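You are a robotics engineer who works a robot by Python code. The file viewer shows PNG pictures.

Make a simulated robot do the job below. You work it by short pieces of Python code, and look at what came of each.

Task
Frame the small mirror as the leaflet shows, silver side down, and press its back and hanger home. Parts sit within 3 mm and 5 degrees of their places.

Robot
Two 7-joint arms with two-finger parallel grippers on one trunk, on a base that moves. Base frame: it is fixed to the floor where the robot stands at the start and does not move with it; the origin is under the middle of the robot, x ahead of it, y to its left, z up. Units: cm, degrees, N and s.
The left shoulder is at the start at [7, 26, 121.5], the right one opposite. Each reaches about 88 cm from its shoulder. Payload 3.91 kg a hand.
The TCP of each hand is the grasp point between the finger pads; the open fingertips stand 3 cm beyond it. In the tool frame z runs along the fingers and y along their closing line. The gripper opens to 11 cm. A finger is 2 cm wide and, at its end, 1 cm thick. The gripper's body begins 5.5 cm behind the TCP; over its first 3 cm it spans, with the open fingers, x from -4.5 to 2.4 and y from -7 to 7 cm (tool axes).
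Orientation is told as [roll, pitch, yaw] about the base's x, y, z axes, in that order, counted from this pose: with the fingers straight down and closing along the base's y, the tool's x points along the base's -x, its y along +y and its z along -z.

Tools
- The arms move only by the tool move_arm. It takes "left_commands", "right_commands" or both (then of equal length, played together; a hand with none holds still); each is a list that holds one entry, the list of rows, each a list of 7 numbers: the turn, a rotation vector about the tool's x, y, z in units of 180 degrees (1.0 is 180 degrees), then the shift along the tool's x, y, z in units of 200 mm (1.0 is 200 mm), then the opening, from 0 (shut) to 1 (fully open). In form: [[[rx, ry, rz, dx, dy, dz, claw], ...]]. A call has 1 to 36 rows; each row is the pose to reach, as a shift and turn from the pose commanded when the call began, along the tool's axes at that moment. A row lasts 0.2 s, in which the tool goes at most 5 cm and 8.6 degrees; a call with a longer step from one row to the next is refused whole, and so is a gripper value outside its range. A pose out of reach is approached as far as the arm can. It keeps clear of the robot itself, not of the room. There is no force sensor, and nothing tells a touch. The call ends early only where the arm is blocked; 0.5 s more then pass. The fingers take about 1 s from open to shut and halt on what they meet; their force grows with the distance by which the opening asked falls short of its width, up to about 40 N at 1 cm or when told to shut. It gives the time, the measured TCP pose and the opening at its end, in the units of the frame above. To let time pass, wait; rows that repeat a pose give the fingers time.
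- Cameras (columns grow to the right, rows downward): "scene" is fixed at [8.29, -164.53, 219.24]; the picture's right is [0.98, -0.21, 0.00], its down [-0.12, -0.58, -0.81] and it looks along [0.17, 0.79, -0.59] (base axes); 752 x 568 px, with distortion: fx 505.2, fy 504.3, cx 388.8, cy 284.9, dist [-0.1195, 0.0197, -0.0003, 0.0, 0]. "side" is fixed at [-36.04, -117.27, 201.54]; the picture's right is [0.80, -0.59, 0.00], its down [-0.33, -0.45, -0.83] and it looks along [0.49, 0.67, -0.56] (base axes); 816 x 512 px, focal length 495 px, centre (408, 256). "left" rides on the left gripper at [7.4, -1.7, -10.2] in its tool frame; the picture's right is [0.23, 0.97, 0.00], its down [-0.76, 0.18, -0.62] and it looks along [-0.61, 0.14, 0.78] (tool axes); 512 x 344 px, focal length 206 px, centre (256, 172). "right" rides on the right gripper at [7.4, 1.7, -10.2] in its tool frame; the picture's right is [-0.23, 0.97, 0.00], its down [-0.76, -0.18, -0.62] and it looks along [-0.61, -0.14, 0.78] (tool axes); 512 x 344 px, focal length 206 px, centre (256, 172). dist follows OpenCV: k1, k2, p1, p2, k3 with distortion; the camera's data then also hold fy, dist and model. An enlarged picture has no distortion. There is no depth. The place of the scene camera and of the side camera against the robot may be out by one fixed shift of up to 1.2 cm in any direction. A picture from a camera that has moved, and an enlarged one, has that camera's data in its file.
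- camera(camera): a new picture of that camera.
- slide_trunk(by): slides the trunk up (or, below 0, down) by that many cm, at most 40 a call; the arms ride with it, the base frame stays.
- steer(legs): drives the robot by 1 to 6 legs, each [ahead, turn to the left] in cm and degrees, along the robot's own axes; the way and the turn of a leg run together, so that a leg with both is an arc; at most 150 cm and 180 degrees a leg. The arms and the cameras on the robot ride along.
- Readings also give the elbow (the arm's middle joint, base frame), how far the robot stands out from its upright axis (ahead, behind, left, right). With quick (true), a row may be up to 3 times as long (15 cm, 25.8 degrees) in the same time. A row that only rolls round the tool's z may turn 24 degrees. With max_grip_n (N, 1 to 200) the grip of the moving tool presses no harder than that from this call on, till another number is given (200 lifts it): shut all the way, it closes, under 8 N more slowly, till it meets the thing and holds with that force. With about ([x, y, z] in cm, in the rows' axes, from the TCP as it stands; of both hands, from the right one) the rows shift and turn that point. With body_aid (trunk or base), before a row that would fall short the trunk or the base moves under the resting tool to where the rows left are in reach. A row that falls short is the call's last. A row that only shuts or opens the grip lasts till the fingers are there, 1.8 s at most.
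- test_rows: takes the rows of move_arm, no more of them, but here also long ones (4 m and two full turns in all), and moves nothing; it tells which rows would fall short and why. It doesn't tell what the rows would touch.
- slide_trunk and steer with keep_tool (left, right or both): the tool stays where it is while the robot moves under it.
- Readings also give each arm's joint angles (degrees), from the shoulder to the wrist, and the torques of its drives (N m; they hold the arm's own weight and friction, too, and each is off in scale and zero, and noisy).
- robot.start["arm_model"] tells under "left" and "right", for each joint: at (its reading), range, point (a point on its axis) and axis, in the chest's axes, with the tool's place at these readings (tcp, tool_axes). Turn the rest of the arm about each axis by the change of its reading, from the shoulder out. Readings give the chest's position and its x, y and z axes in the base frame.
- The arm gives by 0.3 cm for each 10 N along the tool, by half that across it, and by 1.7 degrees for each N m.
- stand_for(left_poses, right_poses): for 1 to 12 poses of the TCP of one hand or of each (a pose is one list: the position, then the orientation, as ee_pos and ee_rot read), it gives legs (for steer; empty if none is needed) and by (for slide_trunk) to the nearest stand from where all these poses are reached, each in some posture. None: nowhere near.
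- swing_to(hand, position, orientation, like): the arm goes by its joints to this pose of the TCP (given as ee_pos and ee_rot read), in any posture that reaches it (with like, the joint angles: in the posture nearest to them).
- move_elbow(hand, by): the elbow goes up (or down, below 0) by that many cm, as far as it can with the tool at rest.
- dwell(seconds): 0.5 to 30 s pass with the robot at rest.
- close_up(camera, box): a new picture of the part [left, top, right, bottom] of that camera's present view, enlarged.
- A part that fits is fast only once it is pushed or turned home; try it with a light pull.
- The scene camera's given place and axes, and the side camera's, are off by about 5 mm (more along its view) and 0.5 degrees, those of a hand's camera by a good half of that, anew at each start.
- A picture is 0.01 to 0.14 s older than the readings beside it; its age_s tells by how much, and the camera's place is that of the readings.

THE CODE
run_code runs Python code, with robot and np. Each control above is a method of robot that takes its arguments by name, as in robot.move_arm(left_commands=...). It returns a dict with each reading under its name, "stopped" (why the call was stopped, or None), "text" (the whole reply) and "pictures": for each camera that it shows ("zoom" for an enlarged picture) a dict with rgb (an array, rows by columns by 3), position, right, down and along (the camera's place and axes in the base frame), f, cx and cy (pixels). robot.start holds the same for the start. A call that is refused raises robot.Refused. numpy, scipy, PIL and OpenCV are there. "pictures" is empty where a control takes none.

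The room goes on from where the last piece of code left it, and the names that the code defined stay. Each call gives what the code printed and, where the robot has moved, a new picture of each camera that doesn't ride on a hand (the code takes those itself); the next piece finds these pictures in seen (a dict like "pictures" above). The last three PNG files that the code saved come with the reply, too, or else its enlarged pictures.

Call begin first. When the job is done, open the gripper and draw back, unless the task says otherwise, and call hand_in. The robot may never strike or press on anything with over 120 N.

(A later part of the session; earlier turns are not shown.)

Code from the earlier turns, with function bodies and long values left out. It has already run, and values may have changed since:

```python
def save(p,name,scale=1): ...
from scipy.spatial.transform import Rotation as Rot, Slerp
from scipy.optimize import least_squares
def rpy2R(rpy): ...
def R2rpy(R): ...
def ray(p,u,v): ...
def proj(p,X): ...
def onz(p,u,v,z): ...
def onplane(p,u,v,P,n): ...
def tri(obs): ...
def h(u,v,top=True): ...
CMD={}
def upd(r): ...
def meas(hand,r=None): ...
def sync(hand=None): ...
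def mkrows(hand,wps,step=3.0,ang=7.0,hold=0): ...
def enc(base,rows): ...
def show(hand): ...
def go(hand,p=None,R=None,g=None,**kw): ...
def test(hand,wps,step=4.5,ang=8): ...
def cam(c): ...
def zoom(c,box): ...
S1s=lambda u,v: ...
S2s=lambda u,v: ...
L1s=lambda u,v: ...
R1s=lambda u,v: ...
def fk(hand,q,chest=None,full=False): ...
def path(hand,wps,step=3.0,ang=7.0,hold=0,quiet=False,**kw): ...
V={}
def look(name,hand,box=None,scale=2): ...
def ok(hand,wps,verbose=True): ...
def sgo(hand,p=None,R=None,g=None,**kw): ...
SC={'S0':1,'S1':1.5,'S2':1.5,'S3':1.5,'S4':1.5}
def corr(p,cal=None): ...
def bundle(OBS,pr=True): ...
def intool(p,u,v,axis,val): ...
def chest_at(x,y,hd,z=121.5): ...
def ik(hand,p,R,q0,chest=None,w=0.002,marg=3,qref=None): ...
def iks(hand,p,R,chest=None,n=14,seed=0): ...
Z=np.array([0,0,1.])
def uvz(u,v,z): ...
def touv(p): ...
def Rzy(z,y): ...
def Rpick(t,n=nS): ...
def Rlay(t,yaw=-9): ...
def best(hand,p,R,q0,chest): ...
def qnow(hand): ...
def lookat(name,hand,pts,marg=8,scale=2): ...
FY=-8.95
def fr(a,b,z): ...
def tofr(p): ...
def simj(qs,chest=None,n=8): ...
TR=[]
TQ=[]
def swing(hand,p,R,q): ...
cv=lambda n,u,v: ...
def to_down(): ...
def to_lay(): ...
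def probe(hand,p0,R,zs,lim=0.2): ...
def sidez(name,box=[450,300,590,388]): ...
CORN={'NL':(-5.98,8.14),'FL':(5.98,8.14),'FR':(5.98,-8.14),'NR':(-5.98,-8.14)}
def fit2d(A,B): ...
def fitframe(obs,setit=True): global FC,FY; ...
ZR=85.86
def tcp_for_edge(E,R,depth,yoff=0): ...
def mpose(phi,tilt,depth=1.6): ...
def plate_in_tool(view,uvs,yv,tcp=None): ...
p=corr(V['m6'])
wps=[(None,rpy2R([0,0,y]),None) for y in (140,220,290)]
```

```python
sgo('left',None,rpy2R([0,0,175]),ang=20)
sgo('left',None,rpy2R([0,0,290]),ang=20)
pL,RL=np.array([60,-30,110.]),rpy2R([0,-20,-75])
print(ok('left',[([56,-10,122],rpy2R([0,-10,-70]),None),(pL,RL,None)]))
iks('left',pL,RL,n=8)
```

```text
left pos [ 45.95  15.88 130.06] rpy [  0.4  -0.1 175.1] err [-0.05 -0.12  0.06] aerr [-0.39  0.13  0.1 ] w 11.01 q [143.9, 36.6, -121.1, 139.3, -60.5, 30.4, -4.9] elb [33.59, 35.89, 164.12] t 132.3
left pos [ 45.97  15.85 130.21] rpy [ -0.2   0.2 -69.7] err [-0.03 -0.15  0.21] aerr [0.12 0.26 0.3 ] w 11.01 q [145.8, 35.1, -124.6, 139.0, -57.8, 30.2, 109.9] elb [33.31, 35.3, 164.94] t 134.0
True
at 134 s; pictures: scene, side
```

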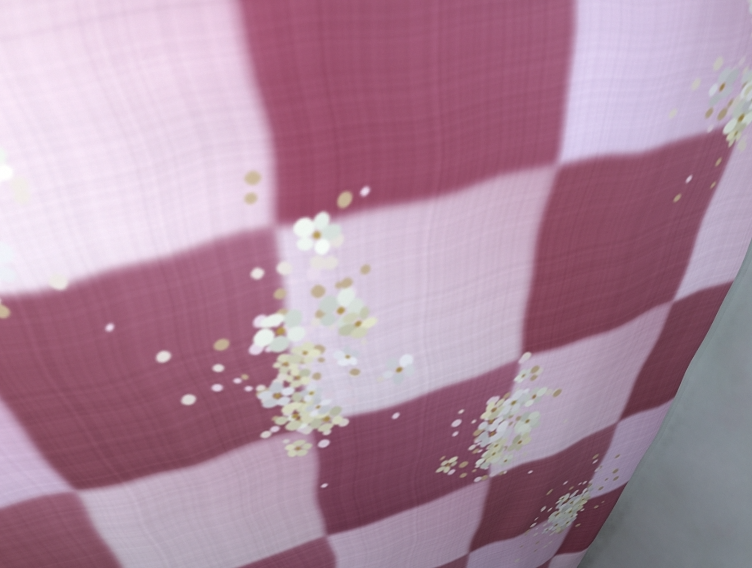

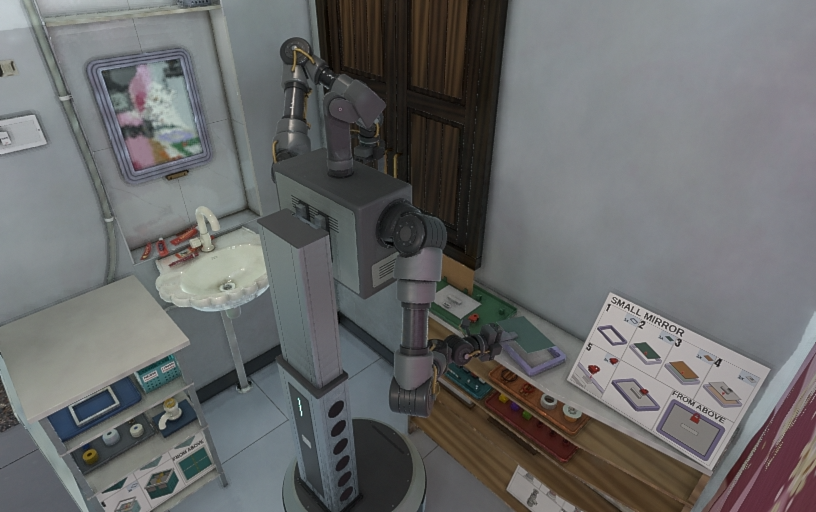

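```python
path('left',[([56,-10,122],rpy2R([0,-10,-70]),None),(pL,RL,None)])
def laypose(th,zfloor,b=0,a_tip=-7.7,zfar=12.8,ybot=-0.13,dyaw=0):
    R=Rlay(th,FY+dyaw); far=fr(a_tip+(zfar-3)*np.cos(np.radians(th)),b,zfloor)
    return far-R@np.array([0,ybot,zfar]),R
p_,R_=laypose(8.8,86.2)
sgo('right',p_,R_,step=1)
FO=np.array([fr(a_,b_,z_) for a_ in(-10,7.5) for b_ in (-9.7,9.7) for z_ in (84.2,88)])
lookat('L2','left',FO,marg=4)
sidez('S15',[480,310,580,385])
look('m7','right',[100,0,370,200])
```

```text
left pos [ 60.01 -30.15 110.3 ] rpy [ -0.1 -20.  -74.8] err [ 0.01 -0.15  0.3 ] aerr [-0.02  0.09  0.17] w 11.01 q [98.2, -23.6, -110.7, 76.3, -49.1, 6.5, 110.5] elb [52.36, 0.41, 143.09] t 138.2
right pos [ 55.16 -44.81  88.1 ] rpy [ 81.2  -0.2 -99.1] err [-0.19 -0.05 -0.19] aerr [-0.2   0.03 -0.23] w 0.22 q [-27.2, 18.3, -22.2, 96.9, 44.5, 5.7, 111.1] elb [13.1, -51.4, 105.7] t 139.8
at 140 s; pictures: scene, side, L2.png, S15.png, m7.png
```

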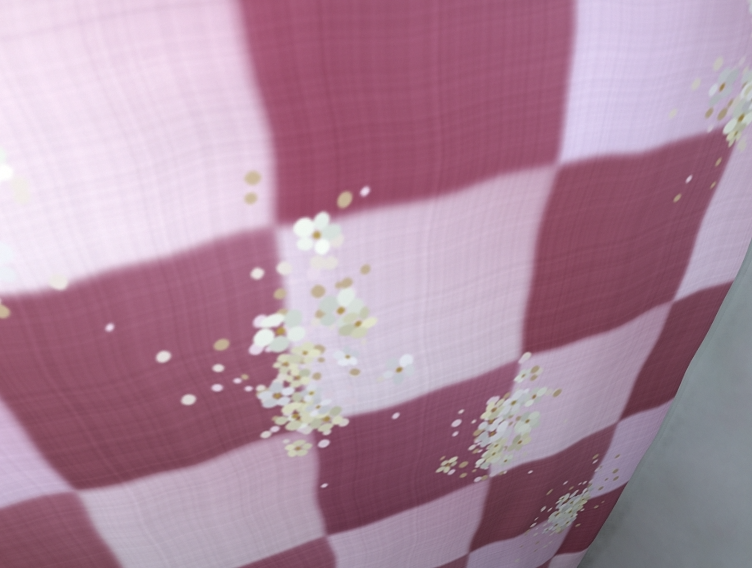

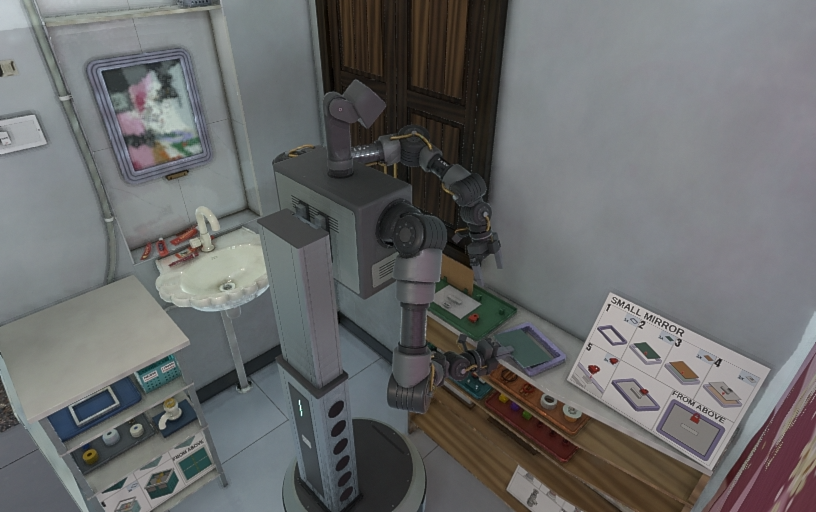

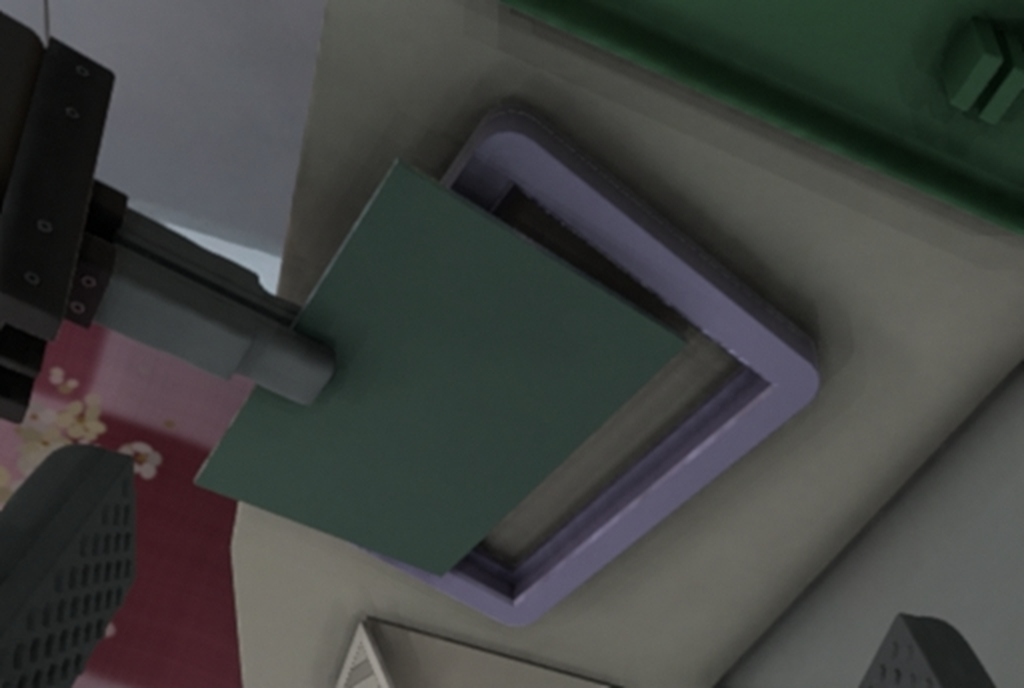

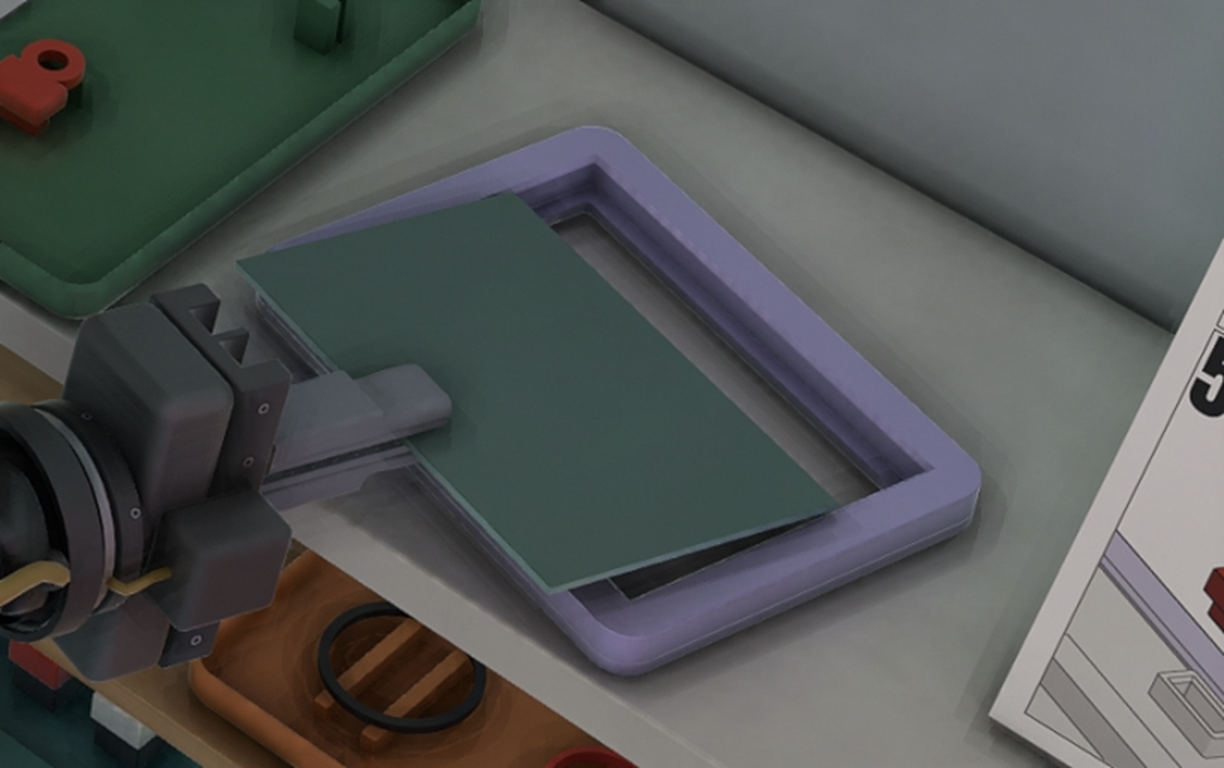

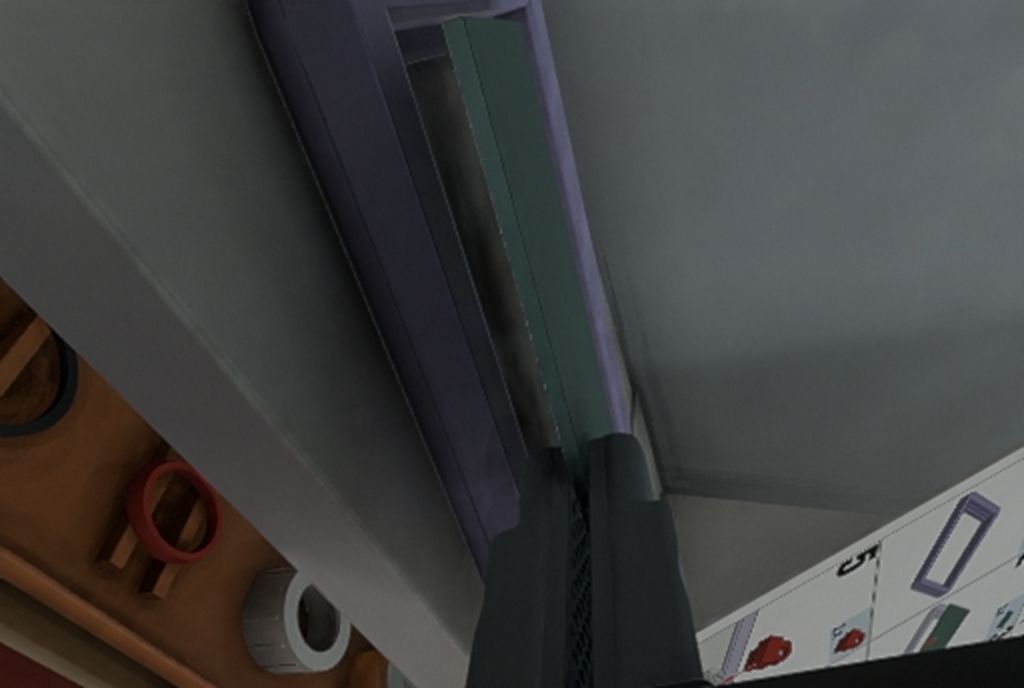

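```python
def anchor(view,fobs):
    p=corr(V[view]); s=SC.get(view,2)
    X=np.array([fr(*CORN[c],ZR) for c in fobs]); U=np.array(list(fobs.values()),float)/s
    M=np.stack([p['right'],p['down'],p['along']],1)
    def mk(x):
        q=dict(p); M2=M@Rot.from_rotvec(np.radians(x[:3])).as_matrix(); q['right'],q['down'],q['along']=M2.T; q['position']=p['position']+x[3:]; return q
    dist=np.linalg.norm(X.mean(0)-p['position'])
    sol=least_squares(lambda x:np.concatenate([((proj(mk(x),X)-U)*dist/p['f']/0.05).ravel(),x/np.array([.3,.3,.3,.25,.25,.25])]),np.zeros(6))
    print(view,'anchor',sol.x,'res',sol.fun[:-6]*0.05)
    return mk(sol.x),s
def rel(views,pts):
    A={v:anchor(v,f) for v,f in views.items()}; out={}
    for n,o in pts.items():
        X,e=tri([(A[v][0],uv[0]/A[v][1],uv[1]/A[v][1]) for v,uv in o.items()]); out[n]=tofr(X); print(n,out[n],e)
    return out
o=rel({'L2':{'NL':(516,183),'FL':(773,383),'FR':(513,603)},'S15':{'FL':(596,160),'FR':(935,468),'NR':(630,600)}},
 {'NL':{'L2':(399,162),'S15':(236,261)},'FL':{'L2':(686,344),'S15':(512,192)},'FR':{'L2':(441,574),'S15':(836,506)},'NR':{'L2':(196,484),'S15':(551,587)}})
fitframe([('L2','NL',(516,183)),('L2','FL',(773,383)),('L2','FR',(513,603))],False)
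fitframe([('S15','FL',(596,160)),('S15','FR',(935,468)),('S15','NR',(630,600))],False)
p_,R_,_=CMD['right']
print([tofr(p_+R_@np.array([x,0.13,z])) for x,z in [(7.9,1.42),(7.9,12.8),(-7.9,12.8),(-7.9,1.42)]])
```

```text
L2 anchor [ 0.05  0.38  0.14 -0.18  0.17  0.45] res [-0.08 -0.04  0.07  0.09  0.03 -0.04]
S15 anchor [ 0.08  0.03  0.14 -0.12 -0.15 -0.06] res [ 0.02 -0.09 -0.06  0.02  0.04  0.07]
NL [-9.5   7.68 88.25] [0.06 0.06]
FL [ 1.94  7.64 86.43] [0.01 0.01]
FR [ 1.9  -8.27 86.33] [0.05 0.05]
NR [-9.48 -8.23 88.33] [0.03 0.03]
frame [ 65.62 -46.44] -9.03 res  [0.2  0.17 0.04]
frame [ 65.87 -46.35] -8.6 res  [0.15 0.07 0.12]
[array([-9.22,  7.9 , 88.2 ]), array([ 2.02,  7.9 , 86.46]), array([ 2.02, -7.9 , 86.46]), array([-9.22, -7.9 , 88.2 ])]
at 140 s; pictures: none, as the robot has not moved
```

```python
BM=0.27
go('right',*laypose(8.8,86.2,BM,-7.6),step=0.3)
go('right',*laypose(8.8,85.3,BM,-7.6),step=0.2)
lookat('L3','left',FO,marg=4)
sidez('S16',[480,310,580,385])
look('m8','right',[100,0,370,200])
```

```text
right pos [ 55.52 -44.6   88.22] rpy [ 81.2   0.  -99. ] err [ 0.03 -0.09 -0.07] aerr [-0.   -0.   -0.13] w 0.22 q [-26.9, 18.0, -22.4, 97.0, 44.4, 5.3, 110.6] elb [12.98, -51.08, 105.38] t 140.3
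right pos [ 55.42 -44.55  87.44] rpy [ 81.2   0.  -99. ] err [-0.07 -0.04  0.05] aerr [ 0.   -0.   -0.13] w 0.22 q [-26.3, 17.5, -22.2, 94.8, 44.2, 6.6, 111.5] elb [13.4, -50.56, 105.1] t 141.6
at 142 s; pictures: scene, side, L3.png, S16.png, m8.png
```

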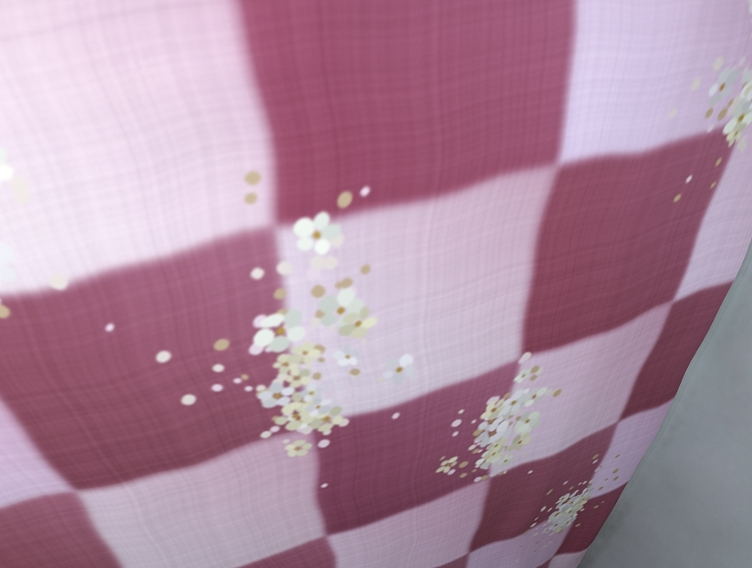

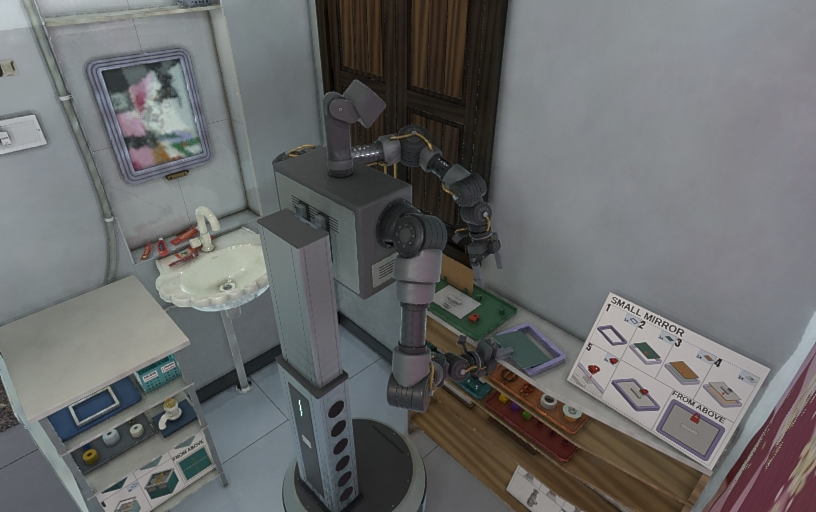

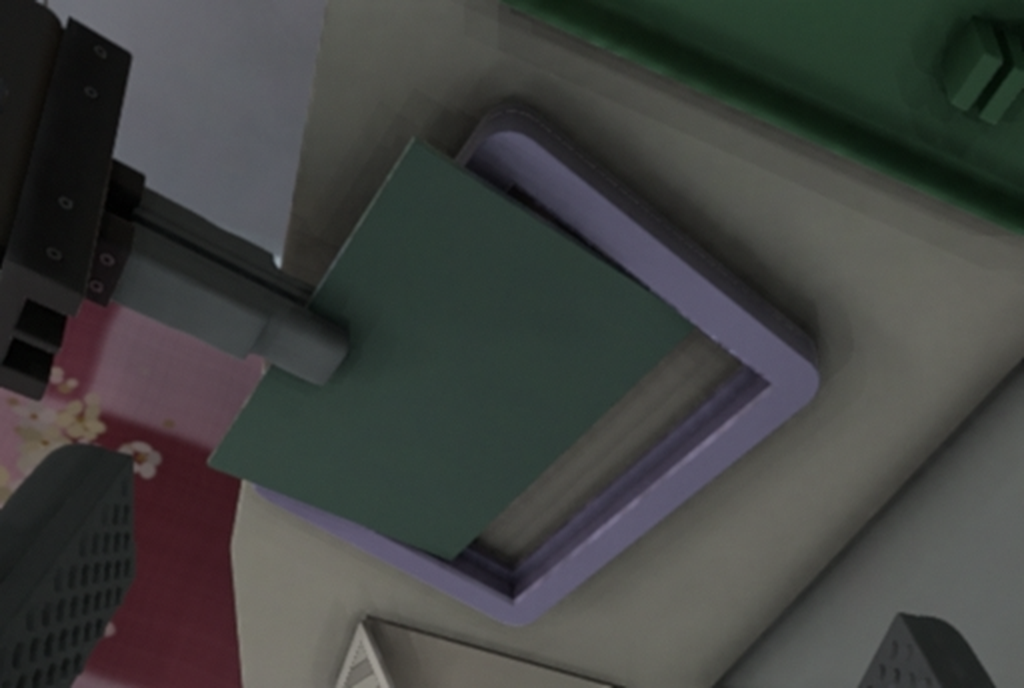

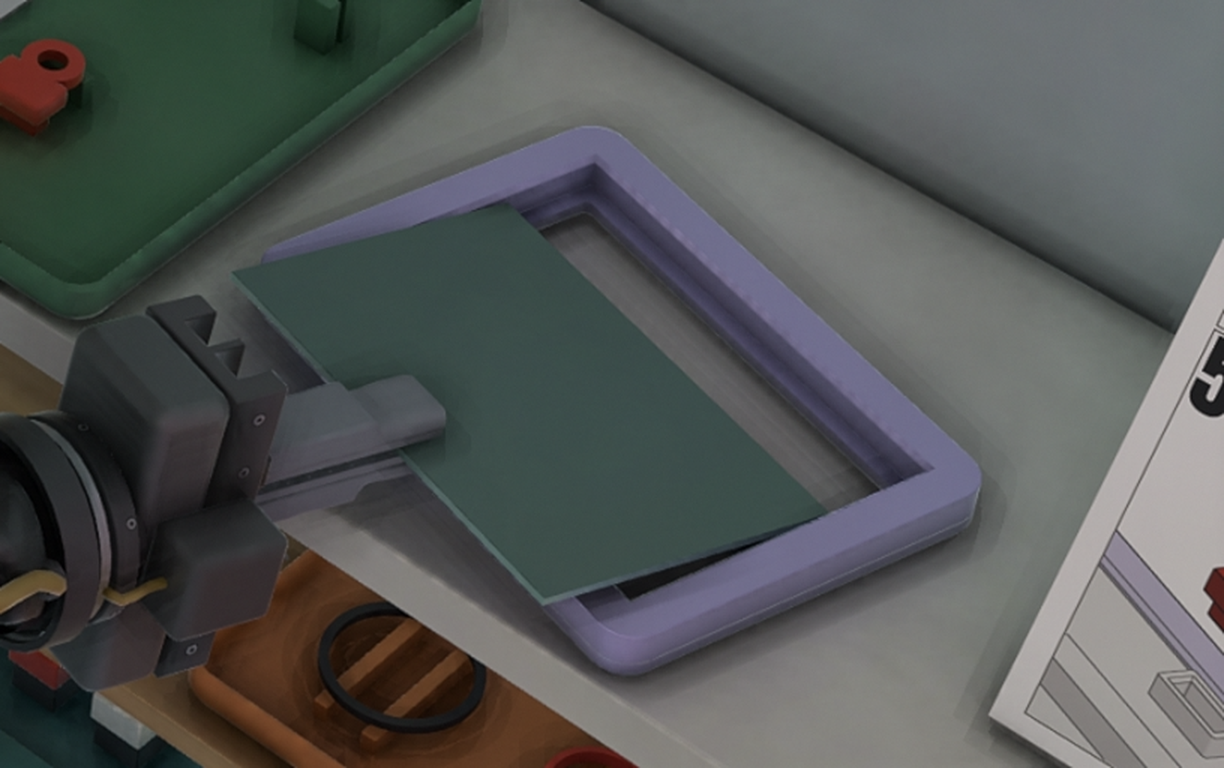

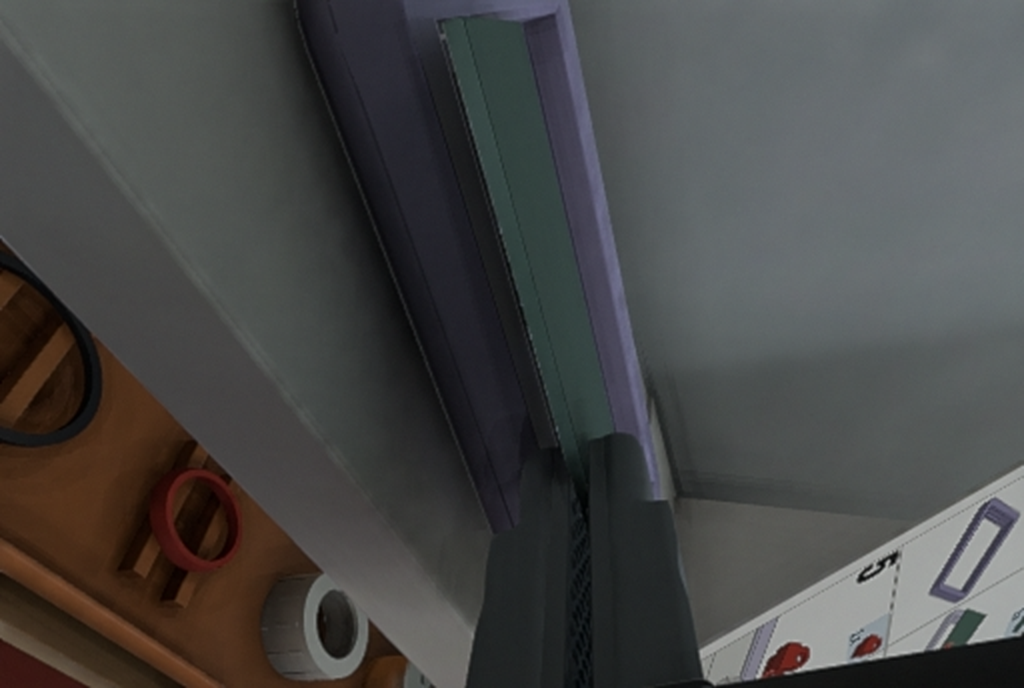

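```python
go('right',*laypose(8.8,84.68,BM,-7.6),step=0.15)
look('m9','right',[100,0,370,200])
go('right',g=1.0/11,hold=5)
look('m10','right',[100,0,370,200])
sidez('S17',[480,310,580,385])
```

```text
right pos [ 55.47 -44.4   86.86] rpy [ 81.6  -0.1 -98.9] err [-0.02  0.11  0.09] aerr [-0.16 -0.38 -0.03] w 0.22 q [-25.7, 17.0, -22.1, 93.0, 44.0, 7.8, 112.2] elb [13.49, -50.46, 104.91] t 142.9
right pos [ 55.52 -44.46  86.63] rpy [ 81.5  -0.1 -98.9] err [ 0.03  0.05 -0.14] aerr [-0.15 -0.28 -0.03] w 1.02 q [-25.6, 16.9, -22.1, 92.7, 44.0, 8.0, 112.3] elb [13.56, -50.45, 104.94] t 144.5
at 145 s; pictures: scene, side, m9.png, m10.png, S17.png
```

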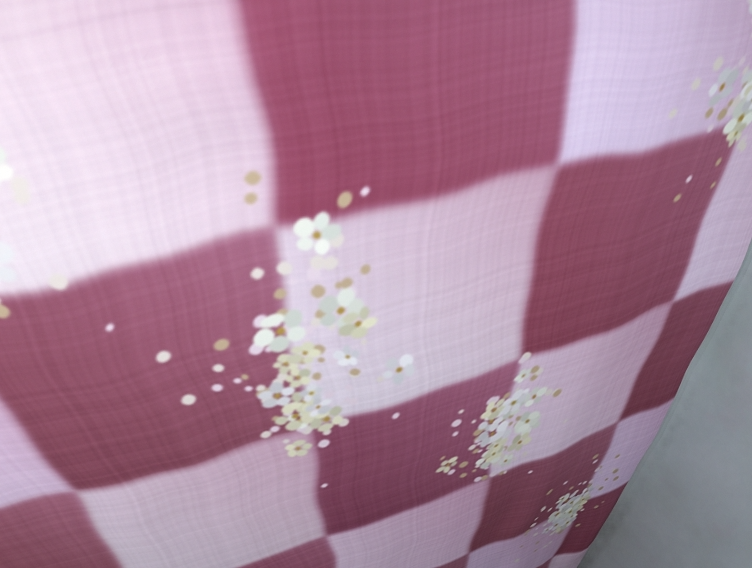

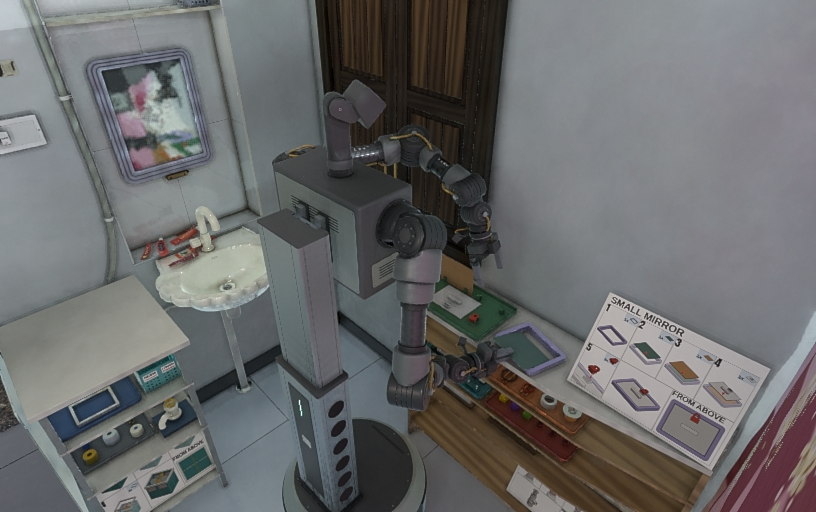

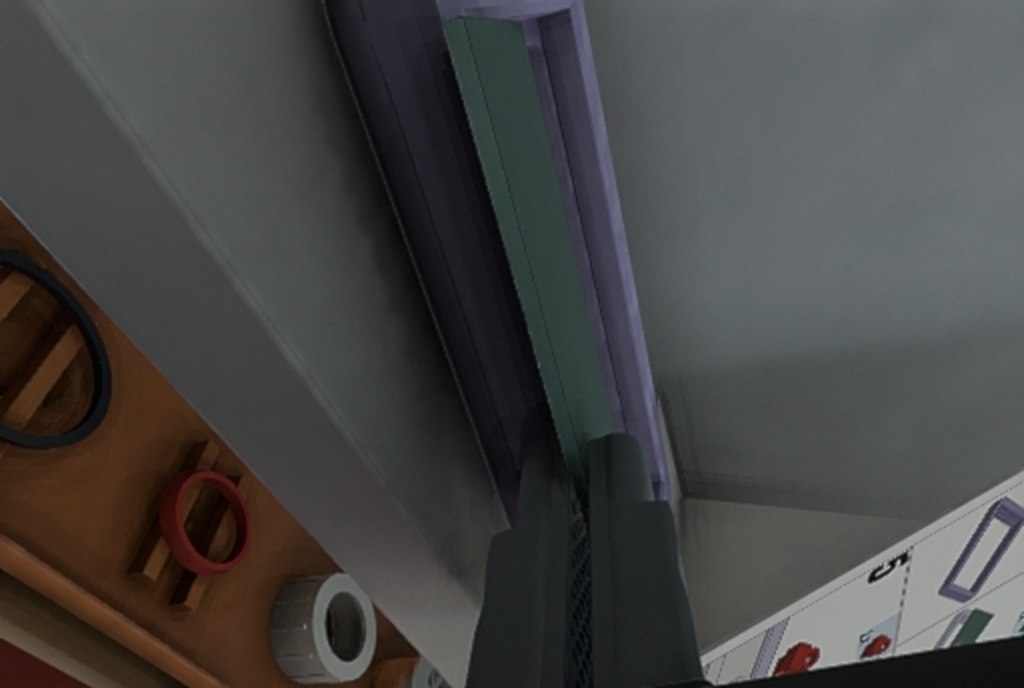

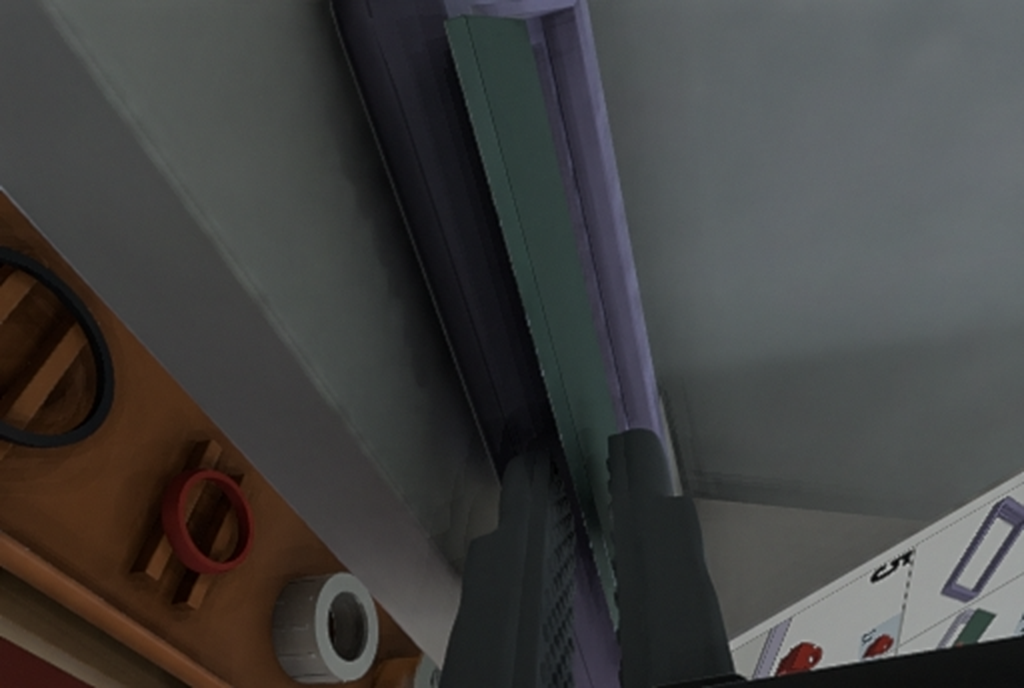

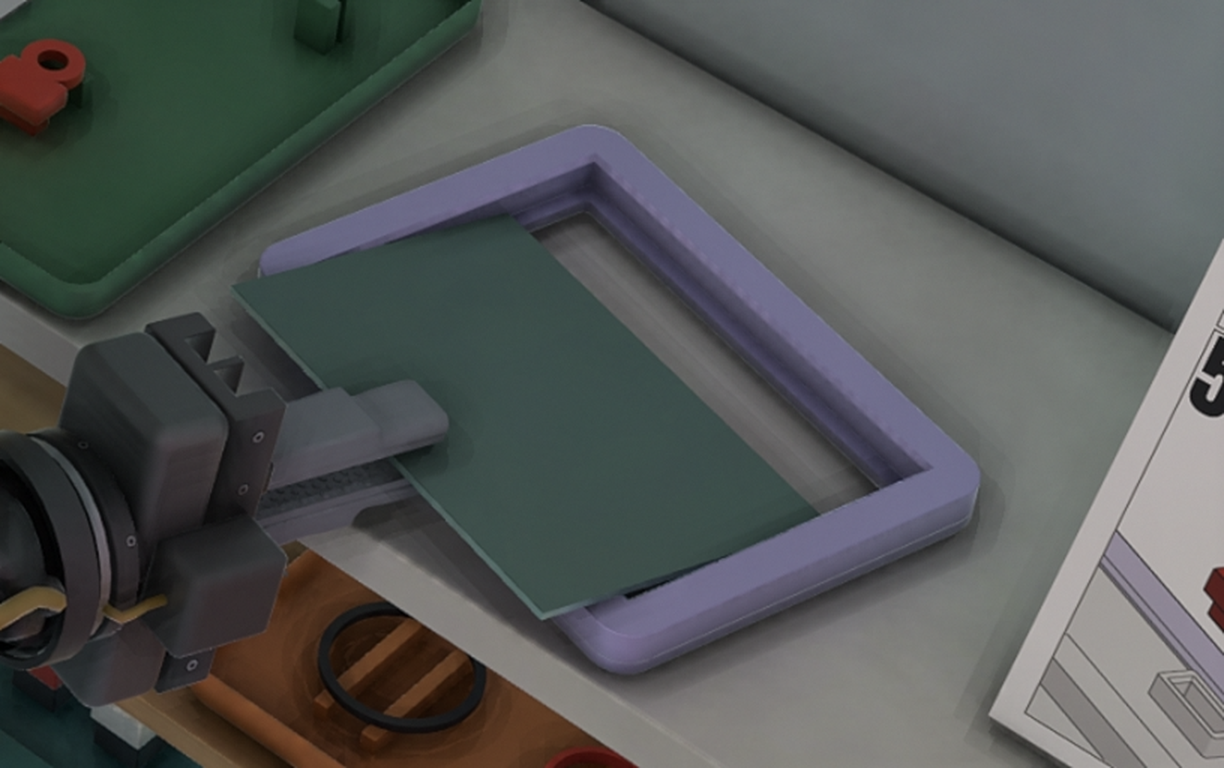

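```python
p_,R_,_=CMD['right']
go('right',p_-3.5*R_[:,2]+0.05*Z,step=0.5)
go('right',fr(-17,0,95),Rlay(12,FY),step=2)
LPARK=(np.array([50,8,124.]),rpy2R([0,-5,-70]))
def left_park(): path('left',[([56,-10,122],rpy2R([0,-10,-70]),None),(*LPARK,None)])
def left_obs(p=pL,R=RL): 
    w=[([56,-10,122],rpy2R([0,-10,-70]),None),(p,R,None)]; assert ok('left',w); path('left',w)
left_park()
to_down()
RD=rpy2R([0,0,FY])
sgo('right',fr(-6.7,0,100),rpy2R([0,0,60]),g=1)
sgo('right',fr(-6,0,97),RD)
look('g4','right',[110,0,400,195])
sidez('S18',[480,310,580,385])
```

```text
right pos [ 52.03 -43.96  87.38] rpy [ 81.5  -0.1 -98.9] err [-0.04  0.01  0.03] aerr [-0.15 -0.28 -0.03] w 1.02 q [-30.3, 16.3, -22.7, 96.2, 45.5, 9.9, 110.9] elb [10.63, -50.46, 106.38] t 146.5
right pos [ 48.82 -43.81  94.95] rpy [ 78.    0.3 -99.1] err [-0.25 -0.03 -0.05] aerr [ 0.3  -0.05 -0.23] w 1.02 q [-39.3, 20.4, -23.9, 118.0, 47.8, -1.2, 101.4] elb [6.43, -53.67, 109.64] t 147.9
left pos [ 49.95   7.8  123.96] rpy [ -0.1  -5.  -69.8] err [-0.05 -0.2  -0.04] aerr [-0.03  0.09  0.19] w 11.01 q [120.7, 28.5, -104.7, 134.9, -66.5, 17.0, 118.6] elb [44.53, 32.8, 156.37] t 151.4
right pos [ 54.93 -37.49 115.06] rpy [ 95.8 -29.8 -40.6] err [-0.05  0.01 -0.07] aerr [-0.18  0.32 -0.03] w 1.02 q [-10.0, 78.7, -53.1, 131.8, 39.1, 17.0, 102.6] elb [30.94, -74.74, 128.91] t 154.9
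right pos [ 49.55 -37.14 114.87] rpy [ 68.3 -60.   10.5] err [-0.01 -0.09  0.04] aerr [-0.05  0.27 -0.07] w 1.02 q [16.7, 90.4, -67.4, 131.0, 7.6, 29.8, 73.9] elb [33.06, -75.63, 137.31] t 156.9
right pos [ 50.59 -39.83 110.73] rpy [  4.4 -48.2  83.6] err [-0.06 -0.02  0.1 ] aerr [ 0.06  0.05 -0.18] w 1.02 q [42.8, 87.7, -70.0, 132.1, -34.1, 13.6, 52.3] elb [34.72, -75.09, 137.7] t 159.2
right pos [ 60.07 -45.05 111.86] rpy [-10.   -0.1  97.2] err [ 0.07 -0.05 -0.14] aerr [ 0.1   0.01 -0.1 ] w 1.02 q [106.8, 62.0, -118.7, 132.8, -71.1, -12.8, 69.8] elb [49.49, -67.1, 144.99] t 162.1
right pos [ 59.27 -45.4   99.95] rpy [ 0.2 -0.2 60. ] err [ 0.02 -0.03 -0.05] aerr [0.27 0.07 0.  ] w 10.99 q [91.6, 56.3, -124.0, 117.7, -59.9, -13.6, 96.5] elb [52.76, -64.53, 138.64] t 163.8
right pos [ 59.93 -45.52  96.92] rpy [ 0.   0.2 -9.1] err [-0.01 -0.04 -0.08] aerr [ 0.03  0.2  -0.23] w 10.99 q [85.3, 55.8, -119.7, 113.3, -59.6, -15.0, 162.3] elb [52.67, -64.31, 135.59] t 166.2
at 166 s; pictures: scene, side, g4.png, S18.png
```

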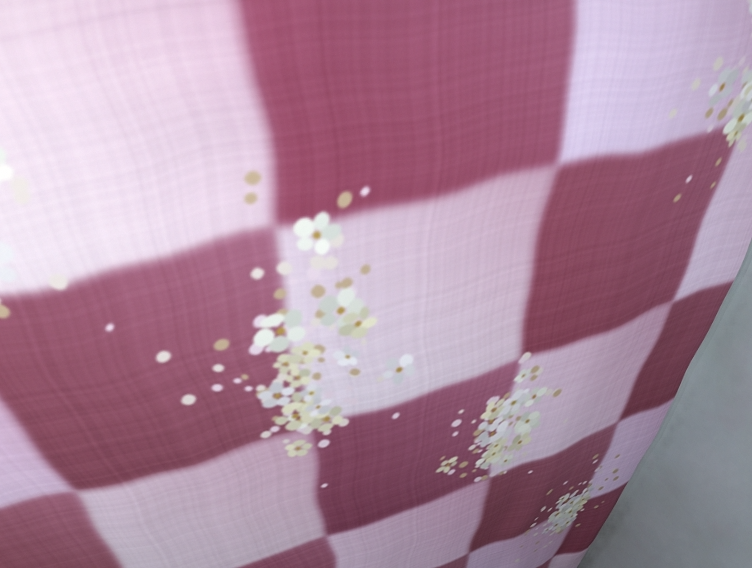

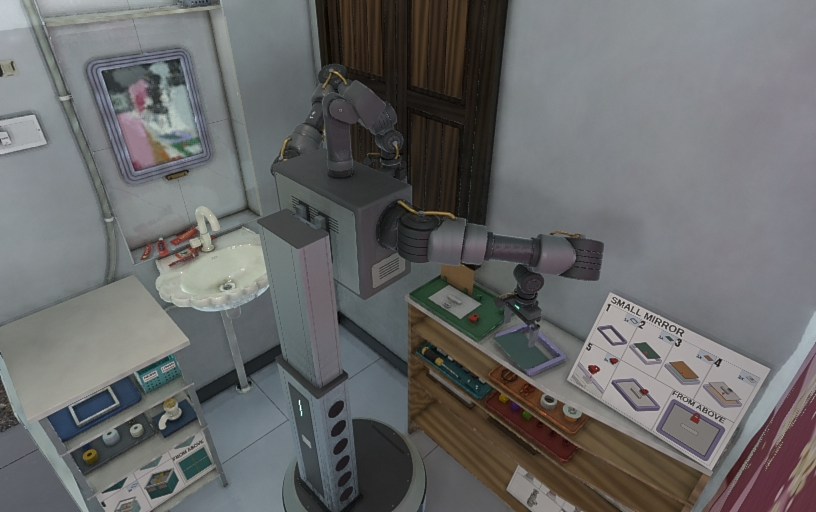

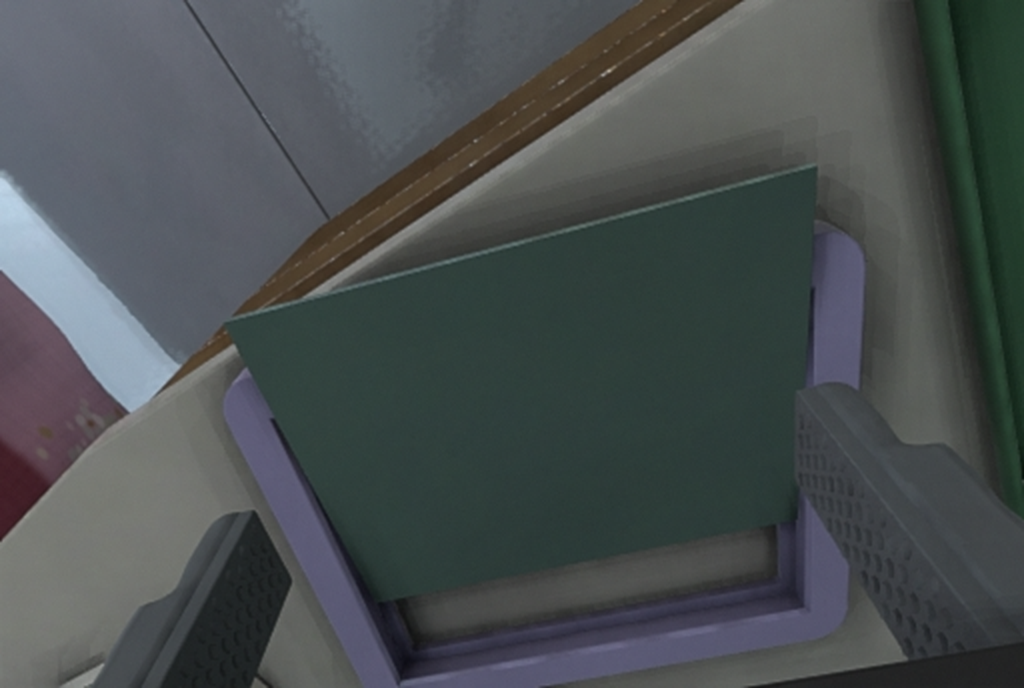

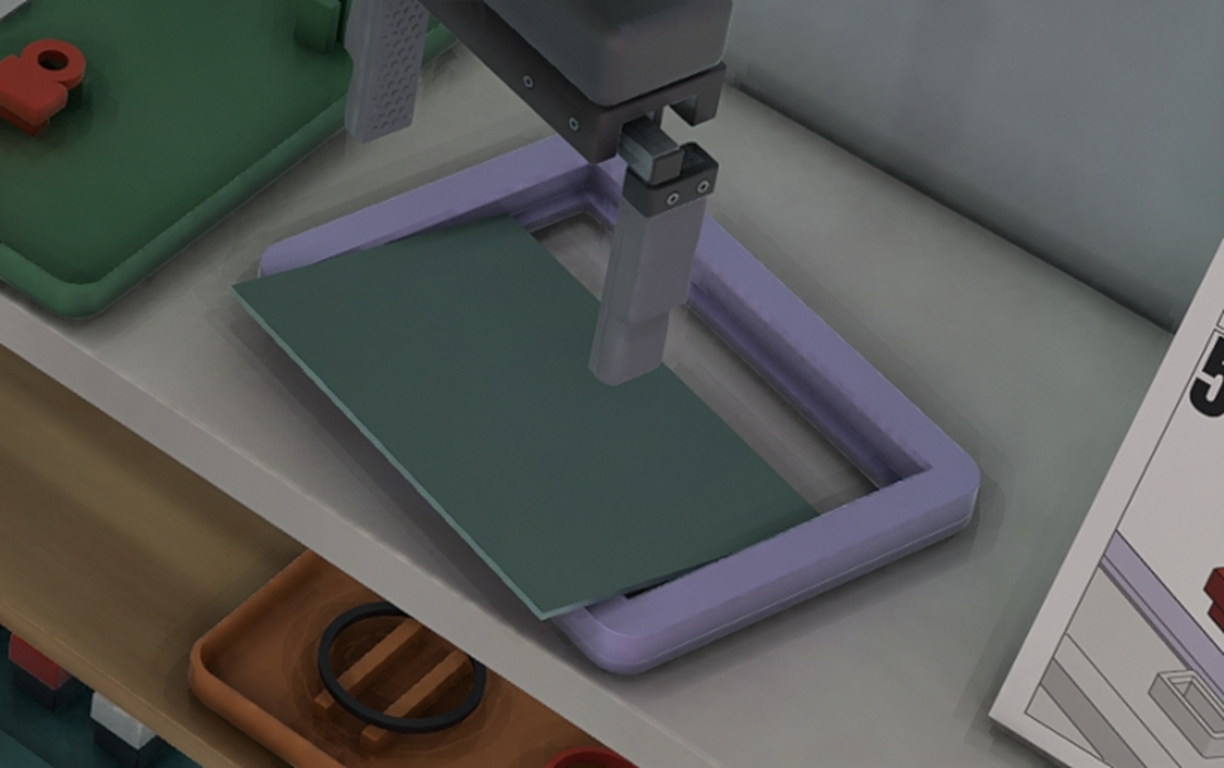

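```python
fitframe([('g4','NR',(271,419)),('g4','FL',(809,612)),('g4','FR',(399,686))],False)
fitframe([('S18','FL',(596,159)),('S18','FR',(935,467)),('S18','NR',(629,599))],False)
for uv in [(227,324),(817,168)]: print(tofr(onz(*cv('g4',*uv),86.62)))
FC=np.array([65.82,-46.36,0]); FY=-8.9
RU=rpy2R([0,0,FY+180])
sgo('right',fr(-9,0,96),rpy2R([0,0,80]),g=0.6,ang=15)
sgo('right',fr(-11.2,0,94),RU,ang=15)
sgo('right',fr(-11.2,0,89.0),RU,step=1.5)
look('p1','right',[110,10,400,205])
go('right',fr(-8.6,0,89.0),RU,step=0.2)
look('p2','right',[110,10,400,205])
sidez('S19',[480,310,580,385])
```

```text
frame [ 65.83 -46.39] -8.73 res  [0.09 0.07 0.07]
frame [ 65.9  -46.32] -8.66 res  [0.14 0.08 0.12]
[-9.02 -7.74 86.62]
[-9.    7.97 86.62]
Traceback (most recent call last):
  File "code45", line 7, in <module>
    sgo('right',fr(-9,0,96),rpy2R([0,0,80]),g=0.6,ang=15)
    ~~~^^^^^^^^^^^^^^^^^^^^^^^^^^^^^^^^^^^^^^^^^^^^^^^^^^
  File "code12", line 11, in sgo
    return go(hand,p,R,g,**kw)
  File "code4", line 42, in go
    def go(hand,p=None,R=None,g=None,**kw): return path(hand,[(p,R,g)],**kw)
                                                   ~~~~^^^^^^^^^^^^^^^^^^^^^
  File "code8", line 6, in path
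    r=upd(robot.move_arm(**{hand+'_commands':[enc(CMD[hand],ch)]},**kw))
          ~~~~~~~~~~~~~~^^^^^^^^^^^^^^^^^^^^^^^^^^^^^^^^^^^^^^^^^^^^^^^
Refused: row 1 steps farther than a row can; nothing moved
at 166 s; pictures: scene, side
```

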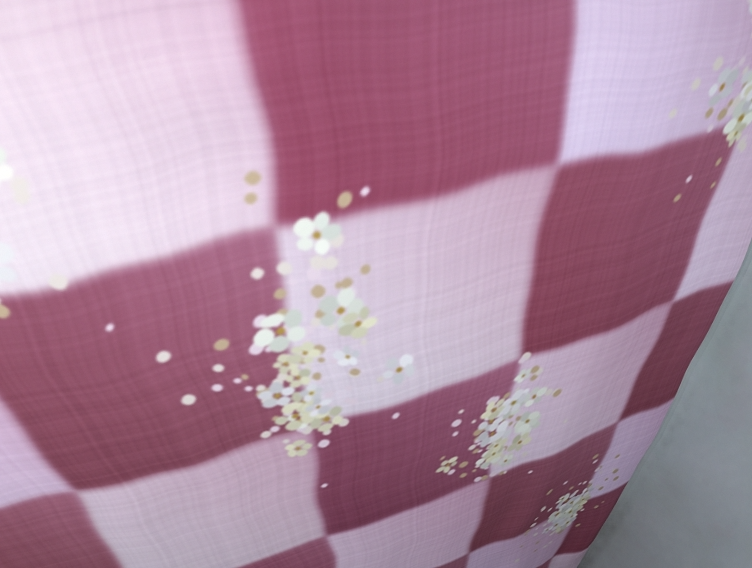

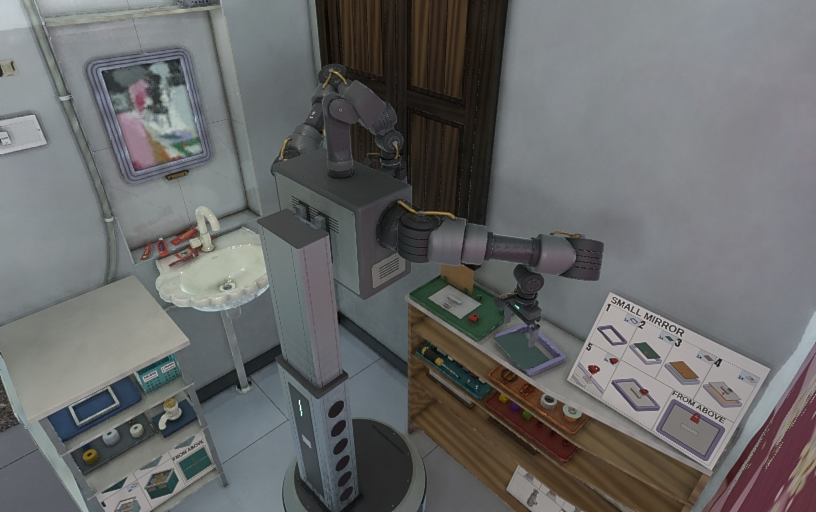

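```python
sgo('right',fr(-9,0,96),rpy2R([0,0,80]),g=0.6)
sgo('right',fr(-11.2,0,94),RU)
sgo('right',fr(-11.2,0,89.0),RU,step=1.5)
look('p1','right',[110,10,400,205])
go('right',fr(-8.6,0,89.0),RU,step=0.2)
look('p2','right',[110,10,400,205])
sidez('S19',[480,310,580,385])
```

```text
right pos [ 56.99 -44.86  95.86] rpy [ 0.2  0.1 80.1] err [ 0.06  0.11 -0.14] aerr [-0.06  0.21  0.1 ] w 6.63 q [82.6, 55.9, -121.0, 117.2, -57.8, -19.7, 75.6] elb [52.57, -64.22, 135.11] t 169.3
right pos [ 54.82 -44.64  93.86] rpy [ -0.1  -0.2 171.3] err [ 0.07 -0.01 -0.14] aerr [0.13 0.18 0.2 ] w 6.63 q [79.4, 55.2, -122.7, 118.2, -54.5, -23.7, -15.1] elb [52.5, -64.21, 133.67] t 172.5
right pos [ 54.75 -44.71  88.98] rpy [  0.   -0.2 171. ] err [-0.   -0.08 -0.02] aerr [ 0.03  0.2  -0.1 ] w 6.63 q [71.9, 52.8, -122.6, 110.5, -47.7, -25.2, -20.9] elb [52.87, -62.88, 130.54] t 173.7
right pos [ 57.34 -44.99  89.1 ] rpy [  0.   -0.2 171. ] err [0.02 0.04 0.1 ] aerr [ 0.03  0.2  -0.1 ] w 6.63 q [74.5, 51.8, -123.6, 106.7, -47.4, -21.0, -22.4] elb [53.26, -62.6, 130.74] t 176.6
at 177 s; pictures: scene, side, p1.png, p2.png, S19.png
```

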